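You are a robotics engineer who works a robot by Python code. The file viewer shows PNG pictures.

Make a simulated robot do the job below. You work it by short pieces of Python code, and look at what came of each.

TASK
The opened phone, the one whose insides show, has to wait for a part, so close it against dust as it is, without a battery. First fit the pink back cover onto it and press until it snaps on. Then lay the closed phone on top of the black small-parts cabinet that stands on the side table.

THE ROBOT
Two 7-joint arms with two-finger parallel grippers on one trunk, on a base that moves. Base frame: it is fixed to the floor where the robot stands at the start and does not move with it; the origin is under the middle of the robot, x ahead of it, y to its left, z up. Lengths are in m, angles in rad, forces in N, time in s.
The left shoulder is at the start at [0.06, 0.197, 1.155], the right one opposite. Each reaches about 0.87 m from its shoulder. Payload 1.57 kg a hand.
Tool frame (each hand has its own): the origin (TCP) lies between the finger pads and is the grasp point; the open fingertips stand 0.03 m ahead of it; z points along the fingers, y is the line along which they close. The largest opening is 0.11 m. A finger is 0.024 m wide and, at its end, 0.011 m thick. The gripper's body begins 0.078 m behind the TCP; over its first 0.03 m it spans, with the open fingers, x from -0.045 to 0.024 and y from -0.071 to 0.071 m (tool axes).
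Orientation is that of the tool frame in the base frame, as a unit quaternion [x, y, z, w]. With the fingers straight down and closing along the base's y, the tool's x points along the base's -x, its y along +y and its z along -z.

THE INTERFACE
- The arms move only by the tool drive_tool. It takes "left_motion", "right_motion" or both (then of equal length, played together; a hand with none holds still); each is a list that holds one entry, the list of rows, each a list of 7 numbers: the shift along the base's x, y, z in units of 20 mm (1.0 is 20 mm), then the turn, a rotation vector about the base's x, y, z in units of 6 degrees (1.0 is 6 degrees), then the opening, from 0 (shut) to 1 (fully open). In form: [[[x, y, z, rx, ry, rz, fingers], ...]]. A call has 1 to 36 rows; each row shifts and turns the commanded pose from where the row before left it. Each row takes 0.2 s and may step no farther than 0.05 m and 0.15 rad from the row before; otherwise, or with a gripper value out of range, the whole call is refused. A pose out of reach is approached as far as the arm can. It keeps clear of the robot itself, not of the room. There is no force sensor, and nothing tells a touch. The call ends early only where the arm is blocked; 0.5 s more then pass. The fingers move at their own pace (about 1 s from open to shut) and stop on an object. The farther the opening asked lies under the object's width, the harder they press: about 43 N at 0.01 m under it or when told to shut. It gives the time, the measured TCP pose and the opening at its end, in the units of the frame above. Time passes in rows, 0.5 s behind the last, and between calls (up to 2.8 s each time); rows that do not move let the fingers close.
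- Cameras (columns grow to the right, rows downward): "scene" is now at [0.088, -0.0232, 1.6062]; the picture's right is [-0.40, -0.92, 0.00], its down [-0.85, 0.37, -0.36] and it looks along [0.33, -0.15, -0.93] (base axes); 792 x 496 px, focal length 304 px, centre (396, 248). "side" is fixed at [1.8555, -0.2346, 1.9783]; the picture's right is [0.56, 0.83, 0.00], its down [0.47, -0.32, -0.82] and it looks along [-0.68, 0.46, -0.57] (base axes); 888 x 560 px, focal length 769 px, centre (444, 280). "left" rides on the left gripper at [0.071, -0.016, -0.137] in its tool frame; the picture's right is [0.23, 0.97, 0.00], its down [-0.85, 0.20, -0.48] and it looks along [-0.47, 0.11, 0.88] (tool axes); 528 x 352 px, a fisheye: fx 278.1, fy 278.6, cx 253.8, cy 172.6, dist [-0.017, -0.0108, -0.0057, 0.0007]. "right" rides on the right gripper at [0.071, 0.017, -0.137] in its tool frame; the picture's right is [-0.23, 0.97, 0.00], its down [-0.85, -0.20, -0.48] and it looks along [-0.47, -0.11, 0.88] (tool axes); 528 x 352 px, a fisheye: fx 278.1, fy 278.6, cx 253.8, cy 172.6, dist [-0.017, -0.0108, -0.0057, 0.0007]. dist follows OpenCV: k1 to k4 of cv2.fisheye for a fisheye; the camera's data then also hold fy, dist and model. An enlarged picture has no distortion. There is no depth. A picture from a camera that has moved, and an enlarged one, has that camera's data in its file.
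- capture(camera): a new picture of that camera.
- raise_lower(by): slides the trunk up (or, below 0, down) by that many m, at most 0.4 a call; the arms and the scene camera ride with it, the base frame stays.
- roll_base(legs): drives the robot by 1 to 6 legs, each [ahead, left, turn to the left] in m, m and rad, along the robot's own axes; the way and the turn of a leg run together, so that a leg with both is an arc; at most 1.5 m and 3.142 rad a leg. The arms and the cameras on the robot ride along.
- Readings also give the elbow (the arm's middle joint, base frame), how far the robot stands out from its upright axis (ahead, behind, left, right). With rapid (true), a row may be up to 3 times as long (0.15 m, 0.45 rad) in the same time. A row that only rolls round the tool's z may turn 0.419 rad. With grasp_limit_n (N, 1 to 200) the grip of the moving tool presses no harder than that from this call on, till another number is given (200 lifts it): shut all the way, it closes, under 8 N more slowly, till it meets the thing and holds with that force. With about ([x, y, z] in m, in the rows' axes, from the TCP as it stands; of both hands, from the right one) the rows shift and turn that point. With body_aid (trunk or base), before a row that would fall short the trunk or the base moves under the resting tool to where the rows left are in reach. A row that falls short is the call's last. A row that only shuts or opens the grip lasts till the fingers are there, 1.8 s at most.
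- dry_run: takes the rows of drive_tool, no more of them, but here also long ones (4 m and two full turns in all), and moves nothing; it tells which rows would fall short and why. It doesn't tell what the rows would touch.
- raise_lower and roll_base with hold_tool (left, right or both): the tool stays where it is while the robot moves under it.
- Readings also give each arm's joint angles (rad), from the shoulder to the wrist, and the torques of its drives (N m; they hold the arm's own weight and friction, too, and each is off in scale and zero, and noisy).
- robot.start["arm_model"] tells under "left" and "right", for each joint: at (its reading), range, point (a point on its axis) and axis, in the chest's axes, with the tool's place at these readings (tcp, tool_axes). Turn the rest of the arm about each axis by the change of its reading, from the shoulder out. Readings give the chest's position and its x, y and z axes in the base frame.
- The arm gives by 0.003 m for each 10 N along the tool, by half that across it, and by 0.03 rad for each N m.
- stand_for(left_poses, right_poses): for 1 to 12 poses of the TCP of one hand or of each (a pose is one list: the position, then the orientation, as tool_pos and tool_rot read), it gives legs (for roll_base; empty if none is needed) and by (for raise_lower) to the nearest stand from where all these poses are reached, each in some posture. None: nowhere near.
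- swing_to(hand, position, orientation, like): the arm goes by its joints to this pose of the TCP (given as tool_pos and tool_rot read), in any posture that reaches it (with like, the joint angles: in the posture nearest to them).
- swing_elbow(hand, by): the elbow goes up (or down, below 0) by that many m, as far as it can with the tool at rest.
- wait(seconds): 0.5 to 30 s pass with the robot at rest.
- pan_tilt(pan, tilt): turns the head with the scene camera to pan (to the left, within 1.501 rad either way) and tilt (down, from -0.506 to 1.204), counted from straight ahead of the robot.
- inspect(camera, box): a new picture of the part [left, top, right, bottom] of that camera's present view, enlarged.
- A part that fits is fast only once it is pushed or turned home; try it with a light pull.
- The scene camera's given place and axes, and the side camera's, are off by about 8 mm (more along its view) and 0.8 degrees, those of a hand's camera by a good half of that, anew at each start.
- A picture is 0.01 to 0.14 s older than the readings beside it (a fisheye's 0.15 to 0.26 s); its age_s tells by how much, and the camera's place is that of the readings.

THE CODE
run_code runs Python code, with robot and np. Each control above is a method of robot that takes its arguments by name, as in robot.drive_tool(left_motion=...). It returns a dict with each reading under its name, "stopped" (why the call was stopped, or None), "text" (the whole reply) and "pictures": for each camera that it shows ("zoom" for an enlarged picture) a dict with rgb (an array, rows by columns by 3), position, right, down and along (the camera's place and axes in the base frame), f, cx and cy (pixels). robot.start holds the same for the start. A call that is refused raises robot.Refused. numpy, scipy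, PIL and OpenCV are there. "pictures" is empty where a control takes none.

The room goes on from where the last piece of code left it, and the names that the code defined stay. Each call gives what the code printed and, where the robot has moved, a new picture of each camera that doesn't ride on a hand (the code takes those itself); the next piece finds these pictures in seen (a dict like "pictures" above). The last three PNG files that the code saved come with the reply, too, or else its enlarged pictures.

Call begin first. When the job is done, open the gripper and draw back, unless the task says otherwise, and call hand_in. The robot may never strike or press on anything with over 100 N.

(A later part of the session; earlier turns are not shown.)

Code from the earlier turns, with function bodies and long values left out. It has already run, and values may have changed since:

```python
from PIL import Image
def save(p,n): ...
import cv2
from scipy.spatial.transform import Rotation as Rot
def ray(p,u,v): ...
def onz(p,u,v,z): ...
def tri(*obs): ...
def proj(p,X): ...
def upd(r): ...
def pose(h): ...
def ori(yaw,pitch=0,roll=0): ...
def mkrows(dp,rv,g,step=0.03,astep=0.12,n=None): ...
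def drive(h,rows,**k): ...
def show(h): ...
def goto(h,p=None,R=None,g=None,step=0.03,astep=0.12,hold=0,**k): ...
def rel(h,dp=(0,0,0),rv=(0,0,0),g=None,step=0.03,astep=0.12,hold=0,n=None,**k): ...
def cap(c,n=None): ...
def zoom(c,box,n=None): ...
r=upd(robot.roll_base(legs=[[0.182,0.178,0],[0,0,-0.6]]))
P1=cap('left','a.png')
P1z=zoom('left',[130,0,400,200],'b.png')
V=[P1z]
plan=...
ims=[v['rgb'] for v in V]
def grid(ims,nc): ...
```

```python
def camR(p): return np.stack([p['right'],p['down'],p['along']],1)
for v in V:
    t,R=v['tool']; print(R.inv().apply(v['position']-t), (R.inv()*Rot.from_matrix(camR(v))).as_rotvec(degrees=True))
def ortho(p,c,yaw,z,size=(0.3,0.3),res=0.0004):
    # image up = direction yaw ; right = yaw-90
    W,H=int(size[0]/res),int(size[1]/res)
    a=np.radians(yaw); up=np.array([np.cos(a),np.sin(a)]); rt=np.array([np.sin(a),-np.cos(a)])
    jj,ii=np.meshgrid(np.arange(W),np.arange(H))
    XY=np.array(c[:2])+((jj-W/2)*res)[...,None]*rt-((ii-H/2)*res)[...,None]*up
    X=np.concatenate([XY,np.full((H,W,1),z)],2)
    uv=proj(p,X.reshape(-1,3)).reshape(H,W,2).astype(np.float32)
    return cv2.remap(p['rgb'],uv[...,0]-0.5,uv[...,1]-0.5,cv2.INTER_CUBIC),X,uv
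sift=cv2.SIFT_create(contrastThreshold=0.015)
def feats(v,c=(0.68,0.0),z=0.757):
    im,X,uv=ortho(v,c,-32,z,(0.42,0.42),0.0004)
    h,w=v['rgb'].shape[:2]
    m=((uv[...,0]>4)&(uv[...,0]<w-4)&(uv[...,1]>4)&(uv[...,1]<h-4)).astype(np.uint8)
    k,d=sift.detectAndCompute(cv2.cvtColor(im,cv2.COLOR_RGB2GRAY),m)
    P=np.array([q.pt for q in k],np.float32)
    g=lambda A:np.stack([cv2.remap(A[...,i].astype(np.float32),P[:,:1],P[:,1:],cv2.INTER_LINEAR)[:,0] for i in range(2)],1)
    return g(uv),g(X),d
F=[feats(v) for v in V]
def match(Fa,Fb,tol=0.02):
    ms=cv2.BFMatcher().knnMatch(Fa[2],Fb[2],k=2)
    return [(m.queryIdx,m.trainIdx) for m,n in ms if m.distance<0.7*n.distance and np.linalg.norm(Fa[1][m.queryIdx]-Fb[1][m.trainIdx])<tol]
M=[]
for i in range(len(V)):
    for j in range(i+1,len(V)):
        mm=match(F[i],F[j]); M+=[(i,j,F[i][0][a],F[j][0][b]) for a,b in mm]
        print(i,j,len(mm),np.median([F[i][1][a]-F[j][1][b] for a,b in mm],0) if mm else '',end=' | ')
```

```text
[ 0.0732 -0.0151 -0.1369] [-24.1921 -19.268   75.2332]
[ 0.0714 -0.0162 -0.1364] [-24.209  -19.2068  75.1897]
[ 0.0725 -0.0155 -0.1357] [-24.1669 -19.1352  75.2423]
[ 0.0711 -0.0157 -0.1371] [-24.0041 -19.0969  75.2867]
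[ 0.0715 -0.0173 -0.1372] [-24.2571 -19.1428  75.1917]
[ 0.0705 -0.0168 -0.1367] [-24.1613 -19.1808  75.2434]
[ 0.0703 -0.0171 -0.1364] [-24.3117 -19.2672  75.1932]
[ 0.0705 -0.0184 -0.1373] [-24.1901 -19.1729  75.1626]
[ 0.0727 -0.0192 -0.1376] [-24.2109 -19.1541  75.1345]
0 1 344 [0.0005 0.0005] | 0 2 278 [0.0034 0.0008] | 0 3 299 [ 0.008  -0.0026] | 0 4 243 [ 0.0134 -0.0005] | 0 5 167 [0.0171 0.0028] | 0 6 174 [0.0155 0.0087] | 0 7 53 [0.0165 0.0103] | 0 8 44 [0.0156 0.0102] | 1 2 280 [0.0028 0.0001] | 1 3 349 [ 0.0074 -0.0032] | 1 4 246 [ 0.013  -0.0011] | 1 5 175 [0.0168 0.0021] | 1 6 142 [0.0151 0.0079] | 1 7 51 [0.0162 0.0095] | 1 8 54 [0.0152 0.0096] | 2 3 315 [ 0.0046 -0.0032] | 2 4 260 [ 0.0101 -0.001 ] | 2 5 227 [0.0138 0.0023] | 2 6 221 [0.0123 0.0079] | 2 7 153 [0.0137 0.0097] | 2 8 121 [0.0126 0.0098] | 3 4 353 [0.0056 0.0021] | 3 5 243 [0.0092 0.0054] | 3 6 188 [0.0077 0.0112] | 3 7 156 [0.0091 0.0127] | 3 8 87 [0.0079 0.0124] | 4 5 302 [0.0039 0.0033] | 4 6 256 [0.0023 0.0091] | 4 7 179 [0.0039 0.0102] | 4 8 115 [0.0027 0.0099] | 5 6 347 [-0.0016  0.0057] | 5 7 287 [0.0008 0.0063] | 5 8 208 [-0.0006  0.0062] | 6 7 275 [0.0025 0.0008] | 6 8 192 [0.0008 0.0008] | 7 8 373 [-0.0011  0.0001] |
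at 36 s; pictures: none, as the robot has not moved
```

```python
from scipy.optimize import least_squares
I=np.array([m[0] for m in M]);J=np.array([m[1] for m in M]);UA=np.array([m[2] for m in M]);UB=np.array([m[3] for m in M])
def nrm(idx,U):
    f=np.array([V[i]['f'] for i in idx]);c=np.array([[V[i]['cx'],V[i]['cy']] for i in idx])
    return np.c_[(U-c)/f[:,None],np.ones(len(U))]
DA,DB=nrm(I,UA),nrm(J,UB)
tc=np.mean([v['tool'][1].inv().apply(v['position']-v['tool'][0]) for v in V],0)
Rc=Rot.concatenate([v['tool'][1].inv()*Rot.from_matrix(camR(v)) for v in V]).mean()
def cams(x,mode):
    Os=[];Rs=[]
    for k,v in enumerate(V):
        if mode=='cam': o=np.array(v['position']);R=Rot.from_matrix(camR(v))
        else: o=v['tool'][0]+v['tool'][1].apply(tc);R=v['tool'][1]*Rc
        e=x[7+6*k:13+6*k]
        Os.append(o+R.apply(x[:3])+e[:3]);Rs.append((Rot.from_rotvec(e[3:])*R*Rot.from_rotvec(x[3:6])).as_matrix())
    return np.array(Os),np.array(Rs)
def hit(O,Rs,idx,D,z):
    d=np.einsum('nij,nj->ni',Rs[idx],D);o=O[idx];return o+d*((z-o[:,2])/d[:,2])[:,None]
def inrect(X,c,yaw,L,W):
    a=np.radians(yaw);d=X[:,:2]-c;return (abs(d@[np.cos(a),np.sin(a)])<L/2)&(abs(d@[-np.sin(a),np.cos(a)])<W/2)
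x0=np.zeros(7+6*len(V));x0[6]=0.755
O,Rs=cams(x0,'cam');XA=hit(O,Rs,I,DA,0.757)
flat=~inrect(XA,[0.61,-0.024],-32,0.2,0.105)&~inrect(XA,[0.735,0.055],-40,0.2,0.11)
print(flat.sum(),len(flat))
def res(x,mode):
    O,Rs=cams(x,mode)
    a=hit(O,Rs,I,DA,x[6]);b=hit(O,Rs,J,DB,x[6])
    r1=((a-b)[flat,:2]/0.0003).ravel()
    da=np.einsum('nij,nj->ni',Rs[I],DA);db=np.einsum('nij,nj->ni',Rs[J],DB);n=np.cross(da,db);n/=np.linalg.norm(n,axis=1)[:,None]
    r2=(np.sum(n*(O[I]-O[J]),1)/0.0003)[~flat]
    e=x[7:].reshape(-1,6)
    rr=np.r_[r1,r2]; rr=np.sign(rr)*np.sqrt(np.log1p(rr**2))*0.4
    return np.r_[rr,(e[:,:3]/0.0007).ravel(),(e[:,3:]/0.002).ravel(),x[:3]/0.005,x[3:6]/0.01]
S={}
for mode in ['cam','tool']:
    s=least_squares(res,x0,args=(mode,),x_scale=0.001); S[mode]=s
    print(mode,s.cost,s.x[:3],np.degrees(s.x[3:6]),s.x[6]); print(s.x[7:].reshape(-1,6)*1000)
    O,Rs=cams(s.x,mode);print('med',np.median(np.linalg.norm(hit(O,Rs,I,DA,s.x[6])-hit(O,Rs,J,DB,s.x[6]),axis=1)[flat]))
```

```text
2047 7757
cam 504.78275967635665 [-0.0037 -0.0013 -0.0009] [ 0.001  -0.4743 -0.5824] 0.7640178851369192
[[ 0.3098 -0.2813 -0.2812  0.5766  0.8164  0.4709]
 [-0.7356  0.7769  1.1118  0.4992 -0.143  -0.1274]
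 [-0.1485 -0.3546  0.0149 -1.3497 -0.0721 -0.3794]
 [ 0.7172  0.0605 -0.2781 -0.4067 -0.2372  0.2502]
 [-0.3147  0.2267 -0.7822  3.6395 -1.7279 -2.9423]
 [ 0.5915 -0.3784  0.1039 -0.5558 -0.8652  3.1763]
 [ 0.5218  0.4818  0.1695 -0.5693 -1.5868  1.4474]
 [ 0.4651 -0.4892 -0.0149 -0.5286 -1.0619 -0.1875]
 [-1.406  -0.0425 -0.0434 -1.2696  0.7737 -1.4932]]
med 0.0003087703452539158
tool 498.8760092913518 [-0.0039 -0.001   0.    ] [-0.029  -0.3378 -0.8273] 0.7661816520429794
[[ 0.5333  0.5775 -0.2299  0.5729  0.3948 -0.0509]
 [ 0.086   0.3207  0.993   0.2532 -1.0064  0.1213]
 [-0.69   -0.1526 -1.1179 -0.4889  0.8262 -0.72  ]
 [ 0.6009 -0.0963 -0.1139 -1.2515  1.2802 -0.8721]
 [-0.0862 -0.7977 -0.28    3.7044 -1.6626 -2.5188]
 [ 0.3771 -0.2185 -0.0089 -0.9587 -1.0957  2.7458]
 [-0.2328  0.7643 -0.2805  0.1396 -0.0478  1.5772]
 [-0.1217 -0.1406  0.2619  0.013  -0.8244  0.4559]
 [-0.4671 -0.2595  0.7762 -1.1322  0.539  -0.3177]]
med 0.0003007045591986478
at 36 s; pictures: none, as the robot has not moved
```

```python
plan=[([0.70,0.03,0.86],130,0,22),([0.68,0.0,0.86],110,0,-22),([0.68,0.0,0.86],110,20,0),([0.68,0.0,0.86],110,-20,0),([0.70,0.02,0.82],110,0,0),([0.72,0.05,0.94],120,0,0),([0.64,-0.06,0.82],110,0,0)]
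for p,y,pi,ro in plan:
    goto('left',p,ori(y,pi,ro),hold=3)
    V.append(zoom('left',[130,0,400,220]))
Image.fromarray(grid([cv2.resize(v['rgb'],(352,352)) for v in V[9:]],4)).save('a.png')
F+= [feats(v,z=0.762) for v in V[9:]]
def runBA():
    global M,I,J,UA,UB,DA,DB,flat,tc,Rc
    M=[]
    rng=np.random.default_rng(0)
    for i in range(len(V)):
        for j in range(i+1,len(V)):
            mm=match(F[i],F[j],0.025)
            if len(mm)>80: mm=[mm[k] for k in rng.choice(len(mm),80,replace=False)]
            M+=[(i,j,F[i][0][a],F[j][0][b]) for a,b in mm]
    I=np.array([m[0] for m in M]);J=np.array([m[1] for m in M]);UA=np.array([m[2] for m in M]);UB=np.array([m[3] for m in M])
    DA,DB=nrm(I,UA),nrm(J,UB)
    tc=np.mean([v['tool'][1].inv().apply(v['position']-v['tool'][0]) for v in V],0)
    Rc=Rot.concatenate([v['tool'][1].inv()*Rot.from_matrix(camR(v)) for v in V]).mean()
    x0=np.zeros(7+6*len(V));x0[:7]=S['cam'].x[:7]
    O,Rs=cams(x0,'cam');XA=hit(O,Rs,I,DA,0.764)
    flat=~inrect(XA,[0.61,-0.024],-32,0.19,0.10)&~inrect(XA,[0.735,0.055],-40,0.19,0.10)
    for mode in ['cam','tool']:
        s=least_squares(res,x0,args=(mode,),x_scale=0.001,max_nfev=40); S[mode]=s
        print(mode,s.cost,s.x[:3],np.degrees(s.x[3:6]),s.x[6]); print((s.x[7:].reshape(-1,6)*1000).std(0))
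        O,Rs=cams(s.x,mode);print('med',np.median(np.linalg.norm(hit(O,Rs,I,DA,s.x[6])-hit(O,Rs,J,DB,s.x[6]),axis=1)[flat]))
runBA()
```

```text
left [0.7138 0.0388 0.8566] yaw 133.62 z [ 0.1781  0.1635 -0.9703] w 0.1099 q [-0.529, 0.909, -0.482, 1.735, 0.243, 0.562, 2.941] tq [-0.07, -17.06, -2.54, -6.58, 0.21, 0.0, -0.16]
left [0.6788 0.0018 0.8612] yaw 110.11 z [-0.3487 -0.1325 -0.9278] w 0.1099 q [-0.016, 0.974, -0.044, 1.466, 0.419, 0.977, 2.217] tq [0.16, -18.74, 0.92, -7.33, 0.67, 0.31, -0.15]
left [ 0.6813 -0.0005  0.8584] yaw 110.05 z [ 0.1216 -0.3206 -0.9394] w 0.1099 q [0.112, 0.749, 0.19, 2.011, 0.597, 0.12, 1.937] tq [0.32, -16.31, 2.23, -6.33, 0.42, -0.13, -0.2]
left [ 0.6777 -0.0008  0.8598] yaw 110.01 z [-0.1251  0.3256 -0.9372] w 0.1099 q [-0.48, 1.1, -0.44, 1.29, 0.278, 1.148, 2.559] tq [0.3, -19.85, -2.0, -6.77, 0.2, 0.24, -0.21]
left [0.7001 0.0178 0.8199] yaw 109.95 z [ 0.0011  0.0016 -1.    ] w 0.1099 q [-0.307, 0.958, -0.293, 1.667, 0.445, 0.578, 2.269] tq [0.12, -17.83, -0.94, -6.81, 0.42, -0.04, -0.15]
left [0.7203 0.0507 0.9397] yaw 119.90 z [ 0.0005 -0.0072 -1.    ] w 0.1099 q [-0.335, 0.695, -0.447, 1.723, 0.4, 0.806, 2.388] tq [0.12, -16.39, -1.48, -7.67, 0.33, 0.04, -0.16]
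left [ 0.6396 -0.0587  0.8216] yaw 110.36 z [ 0.0044 -0.0006 -1.    ] w 0.1099 q [-0.501, 0.974, -0.279, 1.616, 0.408, 0.604, 2.52] tq [-0.08, -18.92, -1.04, -6.51, 0.4, -0.1, -0.2]
cam 493.0609164728944 [-0.004  -0.0019  0.0006] [ 0.0084 -0.3738 -0.7341] 0.761797069604283
[0.573  0.3393 0.4877 0.9981 1.019  1.3092]
med 0.00014157492392544914
tool 500.2767276868455 [-0.0039 -0.002  -0.0002] [-0.0009 -0.2837 -0.8722] 0.7625700668126016
[0.4775 0.5904 0.6131 1.1817 0.9207 1.2767]
med 0.00014584127662432673
at 49 s; pictures: scene, side, a.png
```

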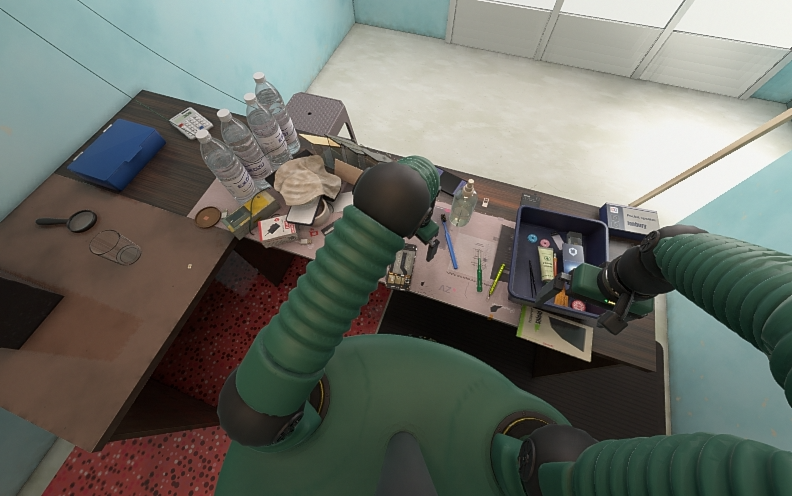

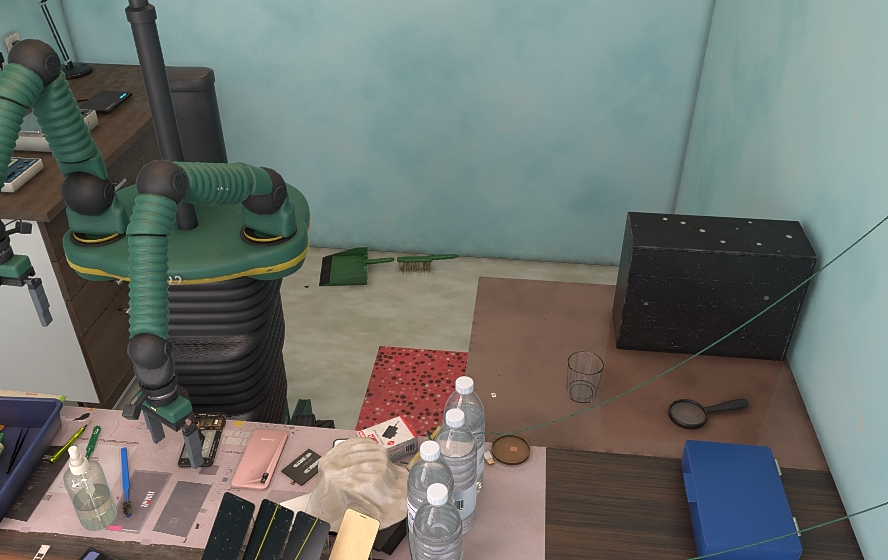

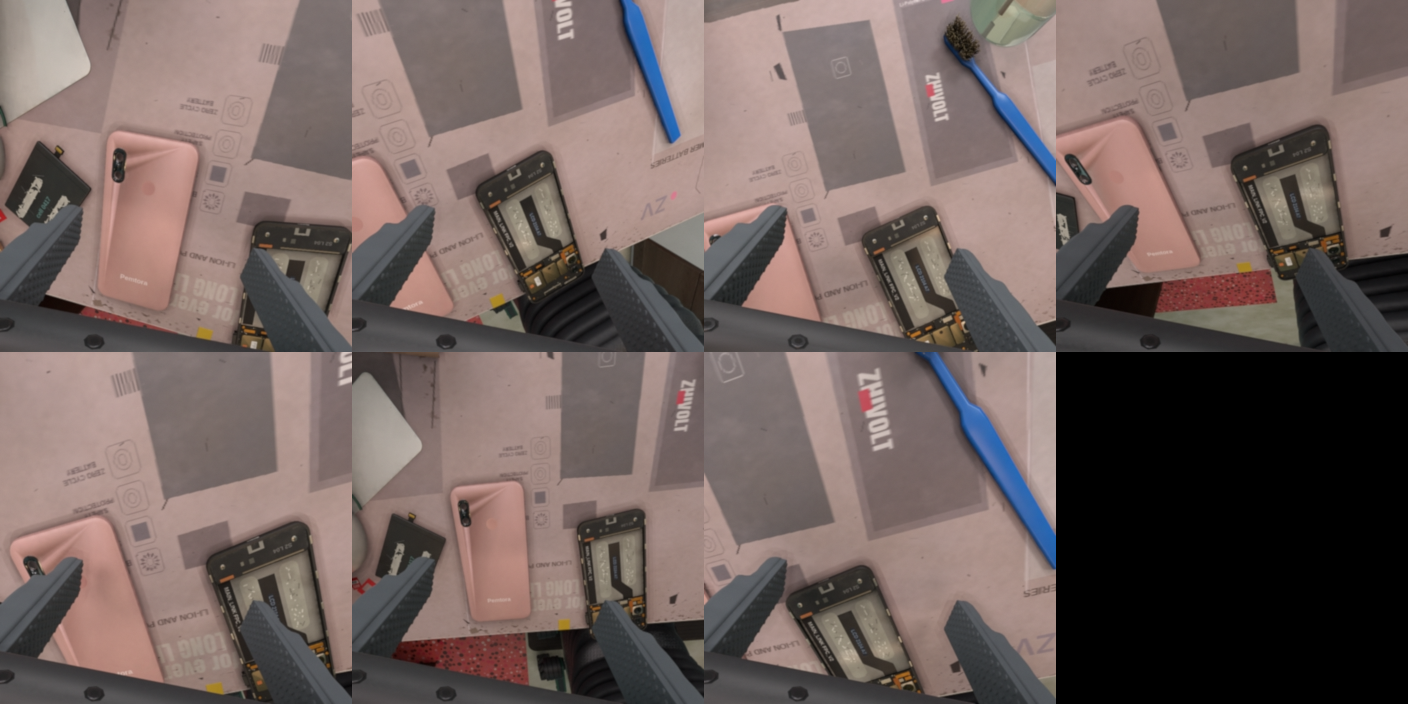

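```python
XB=S['cam'].x.copy(); ZT=XB[6]
O,Rs=cams(XB,'cam')
def setcam(v,o,R):
    w=dict(v);w['position']=np.array(o);w['right']=R[:,0];w['down']=R[:,1];w['along']=R[:,2];return w
VC=[setcam(v,O[k],Rs[k]) for k,v in enumerate(V)]
def fixL(v):
    R=Rot.from_matrix(camR(v)); return setcam(v,v['position']+R.apply(XB[:3]),(R*Rot.from_rotvec(XB[3:6])).as_matrix())
pts=[]
for i,j,a,b in M:
    if np.linalg.norm(O[i]-O[j])<0.08: continue
    X,e=tri((VC[i],*a),(VC[j],*b))
    if e[0]<0.0003: pts.append(X)
pts=np.array(pts)
def loc(X,c,yaw):
    a=np.radians(yaw);d=np.atleast_2d(X)[:,:2]-c[:2];return np.c_[d@[np.cos(a),np.sin(a)],d@[-np.sin(a),np.cos(a)]]
m=inrect(pts,[0.61,-0.024],-32,0.16,0.075); l=loc(pts[m],np.array([0.61,-0.024]),-32)
for a in np.arange(-0.08,0.08,0.01):
    k=(l[:,0]>a)&(l[:,0]<a+0.01)
    if k.sum(): print('%.2f'%a,k.sum(),np.percentile(pts[m][k,2]-ZT,[10,50,90]))
m=inrect(pts,[0.735,0.055],-40,0.16,0.07);print(np.c_[loc(pts[m],np.array([0.735,0.055]),-40),pts[m,2]-ZT][::3])
def gridlines(im,res,stepmm=10):
    im=im.copy();H,W=im.shape[:2];s=stepmm/1000/res
    for k in range(-20,21):
        x=int(round(W/2+k*s));y=int(round(H/2+k*s))
        if 0<=x<W: im[::4,x]=(0,255,255) if k else (255,255,0)
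        if 0<=y<H: im[y,::4]=(0,255,255) if k else (255,255,0)
    return im
Image.fromarray(grid([gridlines(ortho(VC[k],(0.61,-0.024),-32,ZT+0.007,(0.1,0.19),0.0002)[0],0.0002) for k in (1,4,6)],3)).save('a.png')
Image.fromarray(grid([gridlines(ortho(VC[k],(0.735,0.055),-40,ZT+0.004,(0.1,0.19),0.0002)[0],0.0002) for k in (2,8,9)],3)).save('b.png')
```

```text
-0.08 22 [0.0044 0.0054 0.0063]
-0.07 12 [0.0001 0.0058 0.0063]
-0.06 103 [0.0046 0.0053 0.0058]
-0.05 105 [0.0027 0.0046 0.0055]
-0.04 24 [0.0022 0.0033 0.0047]
-0.03 94 [0.0021 0.0023 0.0027]
-0.02 178 [0.0021 0.0023 0.0027]
-0.01 255 [0.0021 0.0023 0.0026]
-0.00 269 [0.0021 0.0023 0.0027]
0.01 240 [0.0021 0.0023 0.0025]
0.02 184 [0.0021 0.0023 0.0028]
0.03 38 [0.0024 0.0045 0.0065]
0.04 361 [0.0059 0.0062 0.0064]
0.05 125 [0.0055 0.0061 0.0064]
0.06 19 [-0.0009 -0.      0.0004]
0.07 94 [-0.0002  0.0001  0.0009]
[[-0.0739  0.0065  0.0066]
 [ 0.0567 -0.0269 -0.0011]
 [-0.0731  0.0269  0.0067]
 [-0.0712  0.0238  0.0061]
 [-0.0755 -0.035   0.0005]
 [-0.0752  0.0027  0.0065]
 [-0.0749  0.0052  0.0066]
 [-0.0712  0.0236  0.0066]
 [-0.072   0.0078  0.0067]
 [-0.0745  0.0228  0.0065]
 [-0.0749  0.0077  0.0067]
 [-0.0714  0.0156  0.0066]
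 [-0.0749  0.0052  0.0067]
 [-0.0749  0.008   0.0065]
 [-0.0712  0.0237  0.0064]
 [ 0.02   -0.0344  0.0002]
 [-0.0391 -0.0279 -0.0001]
 [-0.0758 -0.0265  0.0002]
 [ 0.059  -0.029  -0.0001]
 [-0.0391 -0.0279 -0.    ]
 [ 0.059  -0.029  -0.0001]
 [-0.076  -0.0345 -0.0006]
 [-0.076  -0.0345 -0.0006]
 [ 0.059  -0.0291 -0.0001]
 [-0.0381 -0.0315 -0.0002]
 [-0.0388 -0.0251  0.002 ]
 [-0.0748  0.0075  0.0069]
 [-0.0751  0.0026  0.0065]
 [ 0.0774 -0.0058 -0.0003]
 [ 0.0766 -0.0242 -0.0002]
 [ 0.0798 -0.0108  0.0001]
 [-0.0747  0.0161  0.0072]
 [-0.076   0.0131  0.0065]
 [ 0.0767 -0.0242 -0.0003]
 [ 0.0794 -0.0248 -0.0002]
 [-0.0391 -0.0279 -0.0001]
 [ 0.0774 -0.0059 -0.0001]
 [ 0.0136 -0.032  -0.0321]
 [-0.0762 -0.0346 -0.0001]
 [ 0.0794 -0.0248 -0.0002]
 [-0.0733  0.0276  0.0065]
 [-0.076   0.0258  0.0067]
 [-0.076   0.0258  0.0067]
 [-0.076   0.0258  0.0066]
 [-0.0719  0.0112  0.0065]
 [-0.0745  0.0132  0.0065]
 [-0.0422 -0.0276  0.    ]
 [ 0.0767 -0.0126 -0.    ]
 [ 0.0788 -0.0255 -0.0004]
 [ 0.0793 -0.0249 -0.0001]
 [ 0.0793 -0.0249 -0.0001]
 [ 0.0766 -0.0243 -0.0001]
 [ 0.0794 -0.0249 -0.0001]
 [ 0.0786 -0.0256 -0.0001]
 [-0.0733  0.0274  0.0067]
 [ 0.0774 -0.0059 -0.0001]
 [-0.0751 -0.0304  0.0002]
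 [ 0.0544 -0.0244  0.0002]
 [-0.0391 -0.0279  0.    ]
 [ 0.0794 -0.0249 -0.0003]
 [ 0.079  -0.0194 -0.0001]
 [-0.0381 -0.0315  0.    ]
 [ 0.0794 -0.0249 -0.0002]
 [ 0.0591 -0.029  -0.0002]
 [ 0.0768 -0.0127 -0.0002]
 [ 0.0545 -0.0244  0.    ]
 [ 0.0545 -0.0243  0.    ]
 [ 0.0591 -0.0291 -0.0002]
 [ 0.0767 -0.0278 -0.0002]
 [ 0.02   -0.0344  0.0001]
 [ 0.0778 -0.0312 -0.    ]
 [ 0.0798 -0.0106 -0.0002]
 [-0.0391 -0.0279 -0.0002]
 [-0.0381 -0.0316 -0.0002]
 [-0.0751  0.0026  0.0065]
 [-0.075   0.0081  0.0063]
 [-0.0382 -0.0316  0.0001]
 [-0.0749  0.0052  0.0065]
 [-0.0757 -0.0346 -0.0002]
 [-0.072   0.0113  0.0061]
 [-0.0761 -0.026  -0.001 ]
 [-0.0381 -0.0315 -0.0002]
 [ 0.0766 -0.0241 -0.0003]
 [ 0.05   -0.0194  0.0089]
 [ 0.0767 -0.0278 -0.0002]
 [-0.0721  0.0113  0.006 ]
 [-0.0635 -0.0311  0.0011]
 [ 0.0771 -0.0161 -0.0003]
 [ 0.059  -0.029  -0.0002]
 [-0.0751  0.0026  0.0066]
 [ 0.0782 -0.0172 -0.0002]
 [ 0.061  -0.0148 -0.0002]
 [ 0.0771 -0.0161 -0.0003]
 [ 0.0769 -0.022  -0.0001]
 [ 0.078  -0.0214  0.0001]
 [ 0.0576 -0.0063 -0.0002]
 [ 0.062  -0.0293  0.0023]
 [-0.0759 -0.0345 -0.0005]
 [ 0.0199 -0.0343 -0.    ]
 [ 0.0798 -0.0105 -0.    ]
 [-0.074   0.0128  0.0077]
 [ 0.0767 -0.0277 -0.0003]
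 [-0.074   0.0128  0.0077]
 [ 0.078  -0.0213 -0.0001]
 [-0.0737  0.0195  0.0065]
 [ 0.0772 -0.0108 -0.0001]
 [-0.0756  0.0197  0.0067]
 [ 0.0618 -0.0249 -0.0006]
 [ 0.0783 -0.0088 -0.0001]
 [ 0.056  -0.0276  0.0002]
 [ 0.0571 -0.0321 -0.0001]
 [ 0.0773 -0.0078 -0.0001]
 [ 0.0772 -0.0108 -0.    ]
 [ 0.0608 -0.0181 -0.0004]
 [ 0.0794 -0.0248 -0.0001]
 [-0.0757  0.0175  0.0066]
 [ 0.0783 -0.0089  0.0001]
 [ 0.0793 -0.0249  0.0002]
 [ 0.0773 -0.0078 -0.0001]
 [-0.0744  0.0134  0.0067]
 [ 0.0599 -0.0076 -0.    ]
 [ 0.0772 -0.0108 -0.0002]
 [ 0.0794 -0.0248 -0.0005]
 [ 0.0608 -0.0181 -0.0001]
 [ 0.0783 -0.0116 -0.0002]
 [ 0.0562 -0.0272  0.0003]
 [ 0.0588 -0.0081  0.0004]
 [ 0.0604 -0.0294  0.    ]
 [ 0.0769 -0.022   0.0001]
 [ 0.0591 -0.029  -0.0002]
 [ 0.0585 -0.0207  0.0002]
 [ 0.0782 -0.0172 -0.0002]
 [ 0.078  -0.0214 -0.0001]
 [ 0.0783 -0.0088 -0.0002]
 [ 0.0571 -0.0322 -0.0004]
 [-0.076  -0.0347 -0.    ]
 [ 0.0781 -0.0172 -0.0002]
 [ 0.0598 -0.0147  0.    ]
 [ 0.0607 -0.0239  0.0002]
 [ 0.0772 -0.0109 -0.0001]
 [-0.076   0.0258  0.0068]
 [ 0.078  -0.0214  0.0001]
 [ 0.0589 -0.0081  0.0002]
 [ 0.0791 -0.0195 -0.0002]
 [ 0.0779 -0.0313 -0.0004]
 [ 0.0756 -0.0307 -0.0001]
 [ 0.0561 -0.0274  0.001 ]
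 [ 0.0545 -0.0243  0.    ]
 [ 0.0585 -0.0207  0.0003]
 [ 0.0756 -0.0308 -0.0004]
 [-0.0746  0.0229  0.0065]
 [ 0.0779 -0.0312 -0.0001]
 [ 0.078  -0.0213  0.0006]
 [ 0.0548 -0.0102  0.0002]
 [ 0.0332  0.0309  0.0047]
 [-0.0637 -0.0308  0.0005]
 [ 0.0588 -0.008   0.0001]
 [ 0.0595 -0.0215  0.    ]
 [ 0.0766 -0.0242 -0.0001]
 [ 0.0774 -0.0059 -0.0001]
 [ 0.079  -0.0196  0.0001]
 [ 0.0598 -0.0178  0.0016]
 [ 0.0549 -0.016   0.0013]
 [-0.0746 -0.0348  0.0012]
 [ 0.0767 -0.0278 -0.    ]
 [-0.0445 -0.0336  0.0004]
 [ 0.0791 -0.0195 -0.0002]
 [ 0.061  -0.0148 -0.0003]
 [ 0.0782 -0.0089  0.0002]
 [ 0.0789 -0.0255 -0.0001]
 [ 0.0782 -0.0116 -0.0001]
 [-0.0762  0.0258  0.0068]
 [-0.0762  0.0258  0.0068]
 [ 0.0742 -0.0237  0.0007]
 [ 0.059  -0.0291  0.0003]
 [ 0.0798 -0.0106  0.0003]
 [ 0.0683 -0.017  -0.0019]
 [ 0.0756 -0.0308  0.0001]]
at 49 s; pictures: a.png, b.png
```

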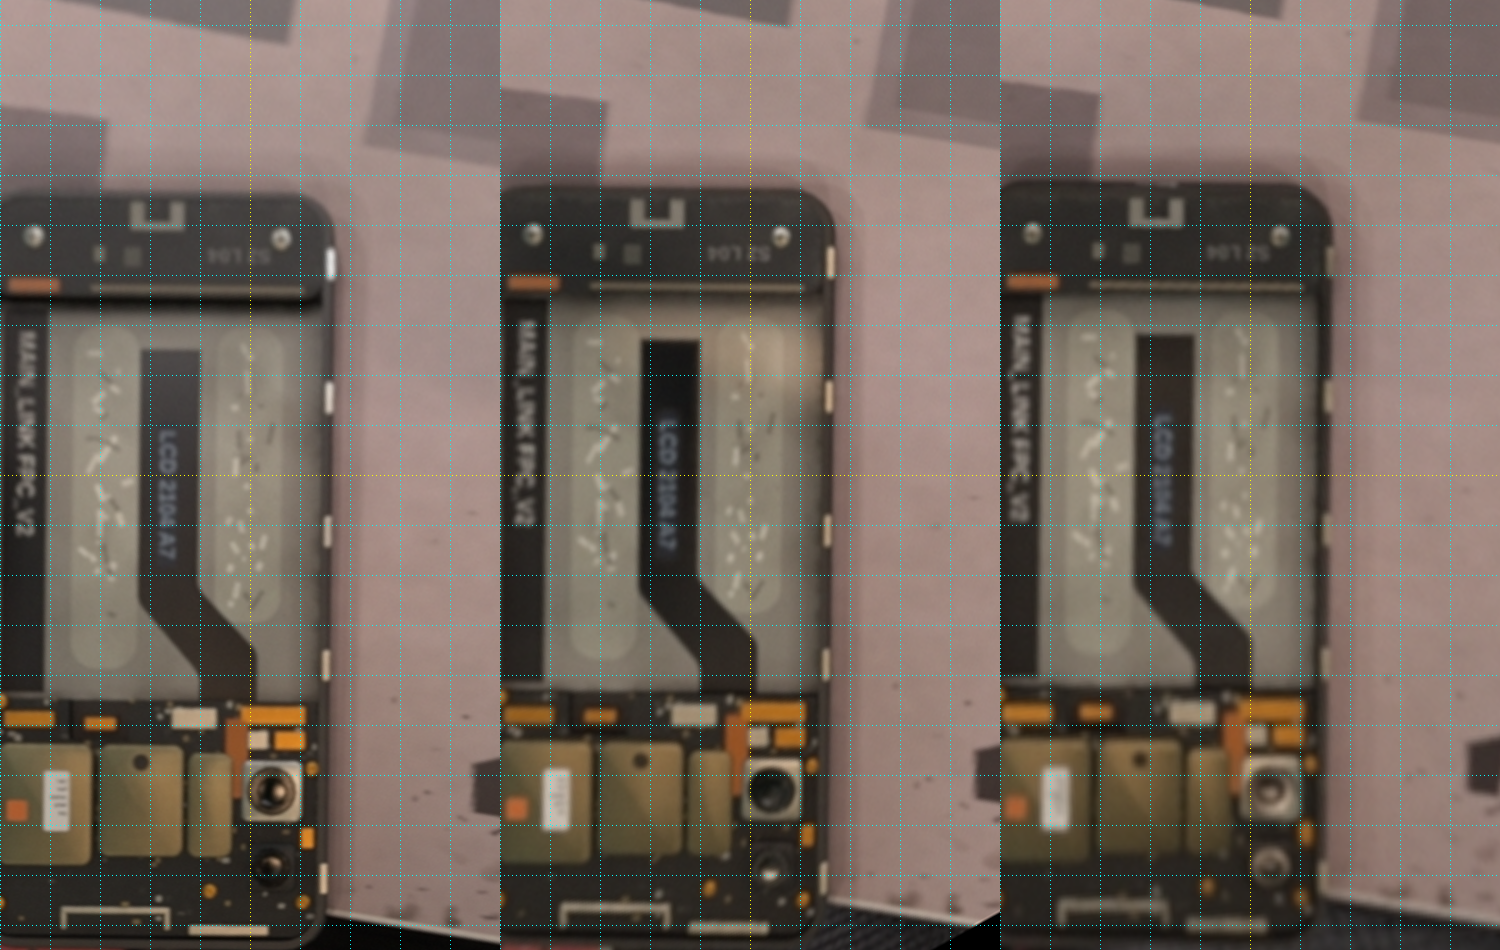

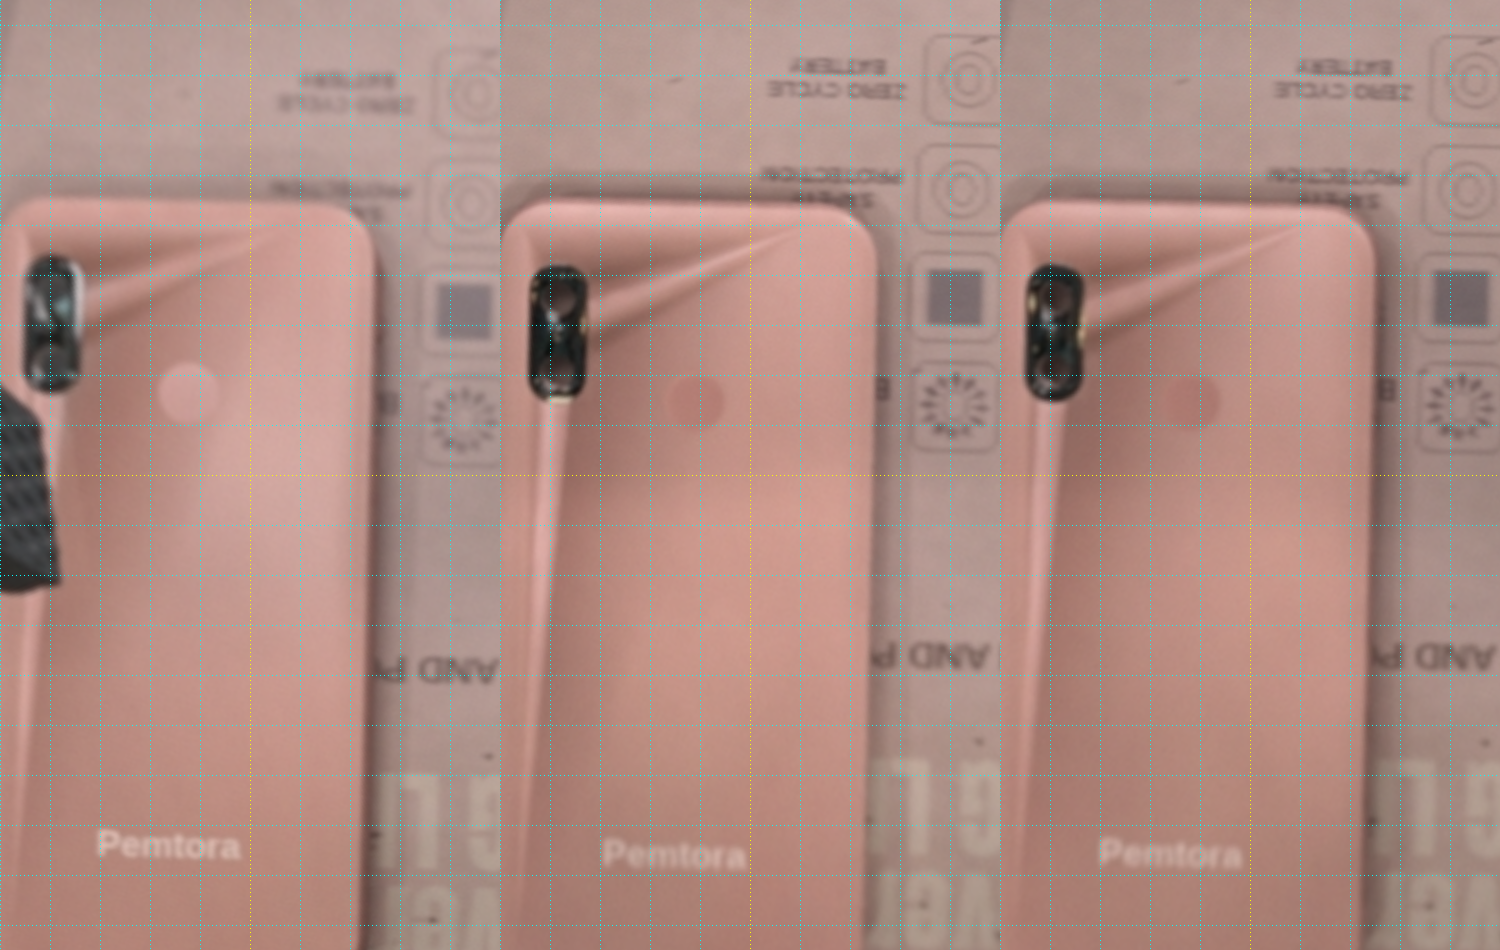

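```python
def off(c,yaw,a,l):
    t=np.radians(yaw);return np.array(c[:2])+a*np.array([np.cos(t),np.sin(t)])+l*np.array([-np.sin(t),np.cos(t)])
PC=off((0.61,-0.024),-32,-0.0195,0.0195);PY=-32.7
CC=off((0.735,0.055),-40,-0.023,0.014);CY=-41.3
print(PC,CC)
Image.fromarray(grid([gridlines(ortho(VC[k],PC,PY,ZT+0.0062,(0.1,0.19),0.0002)[0],0.0002) for k in (1,3,6)],3)).save('a.png')
Image.fromarray(grid([gridlines(ortho(VC[k],CC,CY,ZT+0.005,(0.1,0.19),0.0002)[0],0.0002) for k in (2,8,9)],3)).save('b.png')
```

```text
[0.6038 0.0029] [0.7264 0.0805]
at 49 s; pictures: a.png, b.png
```

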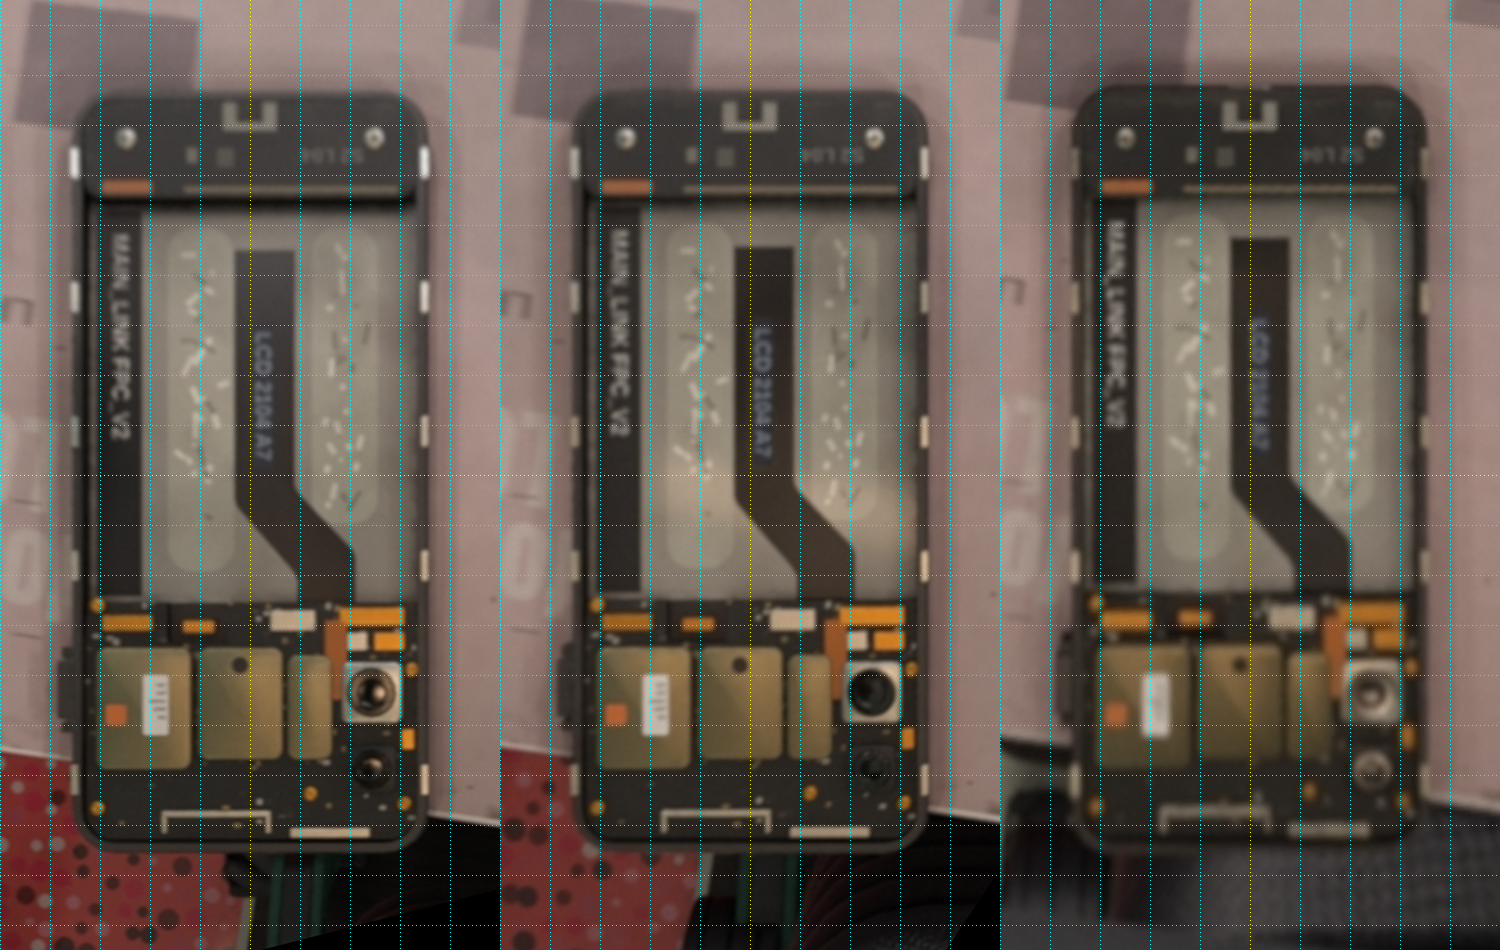

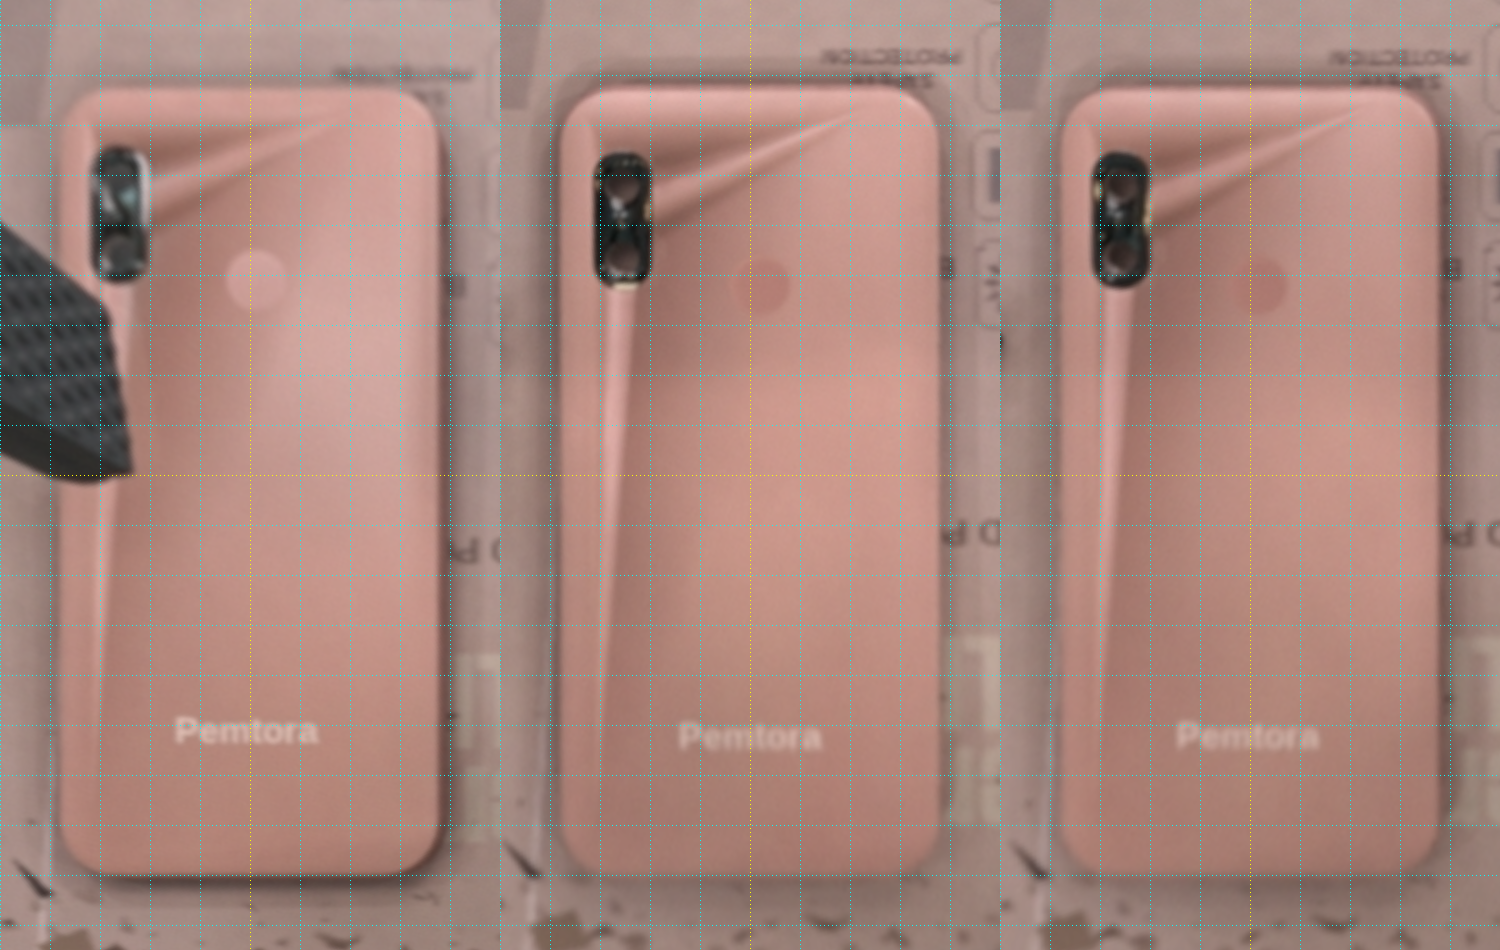

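```python
PC=off(PC,PY,0.0007,0);CC=off(CC,CY,-0.0016,0);print(PC,CC)
goto('left',[0.62,-0.02,0.87],ori(20))
T=off(PC,PY,-0.043,0.036)
q=off(PC,PY,-0.043,0.06)
goto('left',[*q,0.86],ori(-70))
goto('left',[*q,0.825],ori(-123,-25,0),hold=3)
p=cap('left','a.png');uv=proj(fixL(p),[*T,ZT+0.004])[0];print(uv)
W1=zoom('left',[uv[0]-45,uv[1]-30,uv[0]+45,uv[1]+30],'b.png')
W2=zoom('left',[uv[0]-200,uv[1]-80,uv[0]+100,uv[1]+80],'c.png')
```

```text
[0.6044 0.0025] [0.7252 0.0816]
left [ 0.6205 -0.0203  0.8679] yaw 20.04 z [ 0.0056  0.003  -1.    ] w 0.1099 q [-0.222, 0.75, 0.072, 1.838, -0.106, 0.555, 1.306] tq [0.2, -17.53, 1.12, -6.56, 0.44, -0.11, -0.13]
left [0.6017 0.0773 0.8621] yaw -70.21 z [-0.0005  0.0028 -1.    ] w 0.1099 q [0.202, 0.663, 0.38, 2.173, -0.616, 0.41, 0.047] tq [-0.3, -14.0, 2.47, -5.72, 0.48, 0.08, -0.15]
left [0.6019 0.0759 0.8259] yaw -122.92 z [-0.2322 -0.353  -0.9063] w 0.1099 q [0.925, 1.119, 0.864, 2.122, -0.916, 0.44, -1.033] tq [-0.13, -14.8, 6.19, -3.47, 0.6, -0.36, -0.14]
[262.0642 129.7531]
at 58 s; pictures: scene, side, a.png, b.png, c.png
```

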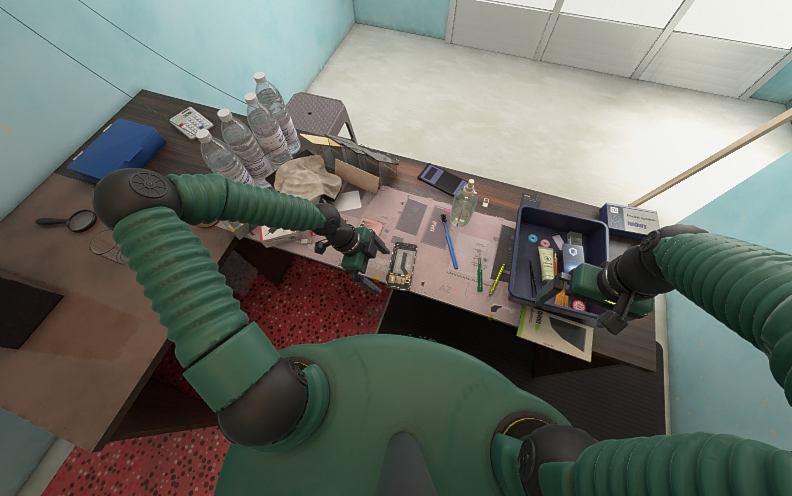

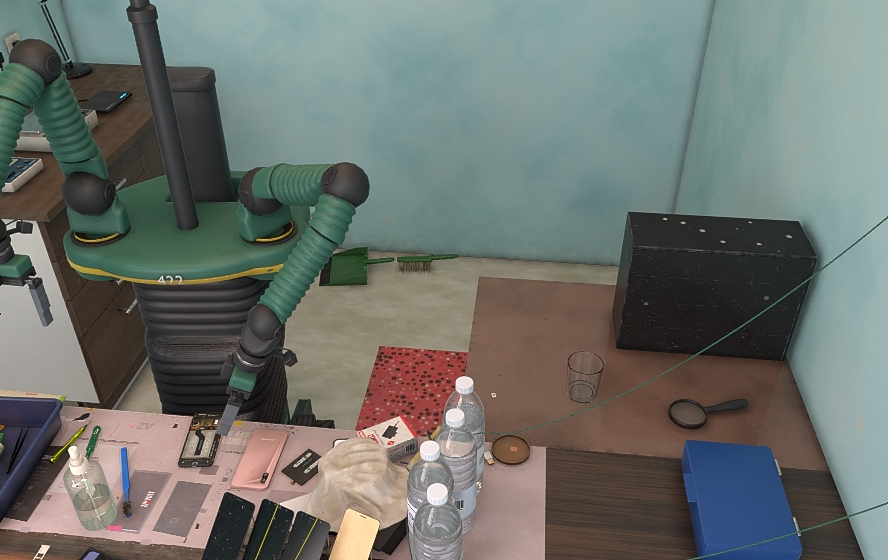

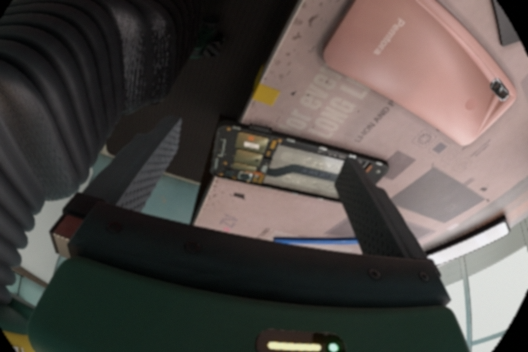

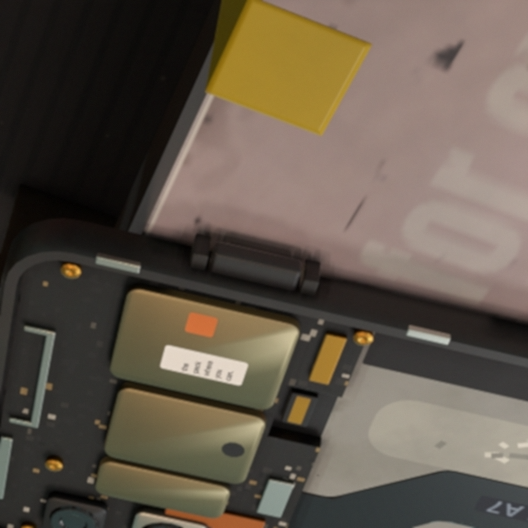

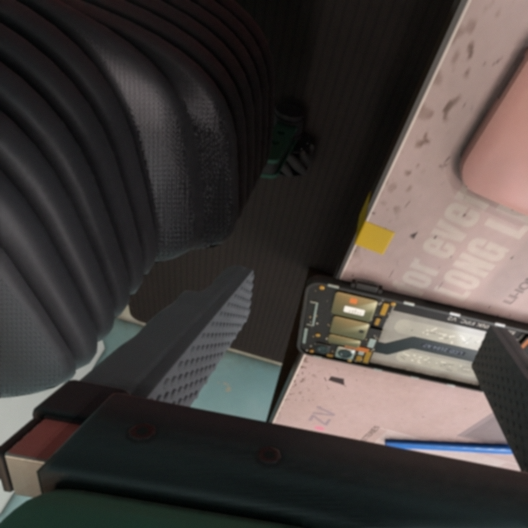

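```python
goto('left',[0.62,0.05,0.87],ori(-90))
goto('left',[0.66,0.04,0.87],ori(0))
goto('left',[0.70,0.06,0.87],ori(80))
goto('left',[*CC,0.85],ori(CY+180),g=0.83,hold=3)
goto('left',[*CC,0.815],ori(CY+180),step=0.01,hold=3)
# feature map on the desk
MAPX=[];MAPD=[]
for k,v in enumerate(VC):
    uv,_,d=F[k]
    X=np.array([onz(v,u,w,ZT) for u,w in uv])
    ok=~inrect(X,PC,PY,0.175,0.095)&~inrect(X,CC,CY,0.18,0.095)&((X[:,0]*0.738-X[:,1]*0.674)>0.392)
    MAPX.append(X[ok]);MAPD.append(d[ok])
def localize(v,verbose=True,tol=0.006):
    uv,XY,d=feats(v,z=ZT)
    A=[];B=[]
    for X,D in zip(MAPX,MAPD):
        for m,n in cv2.BFMatcher().knnMatch(d,D,k=2):
            if m.distance<0.7*n.distance and np.linalg.norm(XY[m.queryIdx]-X[m.trainIdx,:2])<tol: A.append(uv[m.queryIdx]);B.append(X[m.trainIdx])
    A=np.array(A);B=np.array(B);R=Rot.from_matrix(camR(v))
    mk=lambda x:setcam(v,v['position']+x[:3],(Rot.from_rotvec(x[3:])*R).as_matrix())
    def f(x):
        rr=((proj(mk(x),B)-A)/0.6).ravel(); return np.r_[np.sign(rr)*np.sqrt(np.log1p(rr**2))*0.5,x[:3]/0.001,x[3:]/0.002]
    s=least_squares(f,np.zeros(6),x_scale=0.001)
    if verbose: print('loc n',len(A),'shift mm',s.x[:3]*1000,'rot deg',np.degrees(s.x[3:]),'med px',np.median(np.linalg.norm(proj(mk(s.x),B)-A,axis=1)))
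    return mk(s.x)
# true camera in tool frame
Rcam_t=Rc*Rot.from_rotvec(XB[3:6]); tcam_t=tc+Rc.apply(XB[:3]); print(tcam_t)
def toolfrom(v):
    R=Rot.from_matrix(camR(v))*Rcam_t.inv(); return v['position']-R.apply(tcam_t),R
def pr(t,R):
    Mx=R.as_matrix();print(t,'yaw %.2f'%np.degrees(np.arctan2(-Mx[0,1],Mx[1,1])),'z',Mx[:,2])
v=localize(fixL(zoom('left',[110,0,420,230],'a.png')));pr(*toolfrom(v))
Image.fromarray(gridlines(ortho(v,CC,CY,ZT+0.004,(0.16,0.19),0.0002)[0],0.0002)).save('b.png')
```

```text
left [0.6191 0.0516 0.8687] yaw -89.84 z [ 0.0042  0.0014 -1.    ] w 0.1099 q [0.312, 0.74, 0.557, 2.058, -0.763, 0.55, -0.175] tq [0.51, -15.34, 3.94, -5.58, 0.45, 0.03, -0.21]
left [0.6588 0.04   0.8707] yaw 0.00 z [ 0.002  0.002 -1.   ] w 0.1099 q [0.063, 0.73, 0.216, 1.901, -0.286, 0.539, 0.942] tq [-0.25, -16.71, 1.85, -6.53, 0.45, 0.07, -0.17]
left [0.6984 0.059  0.8704] yaw 79.86 z [ 0.0044  0.001  -1.    ] w 0.1099 q [-0.099, 0.761, -0.103, 1.82, 0.126, 0.564, 1.906] tq [-0.11, -17.59, 0.09, -6.52, 0.36, -0.12, -0.16]
left [0.7278 0.0831 0.8477] yaw 139.04 z [ 0.0023 -0.0051 -1.    ] w 0.0912 q [-0.171, 0.855, -0.302, 1.765, 0.429, 0.581, 2.623] tq [0.15, -17.65, -0.91, -6.6, 0.32, -0.08, -0.2]
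left [0.7247 0.0805 0.8155] yaw 138.53 z [ 0.0007  0.0019 -1.    ] w 0.0912 q [-0.161, 0.939, -0.278, 1.735, 0.45, 0.529, 2.611] tq [0.16, -18.16, -0.91, -6.25, 0.35, -0.05, -0.17]
[ 0.0717 -0.0213 -0.1353]
loc n 1504 shift mm [ 0.726  -0.5098  0.0107] rot deg [-0.0113 -0.0118 -0.1392] med px 0.22284706015617223
[0.7249 0.081  0.8153] yaw 138.57 z [ 0.0006  0.0022 -1.    ]
at 70 s; pictures: scene, side, a.png, b.png
```

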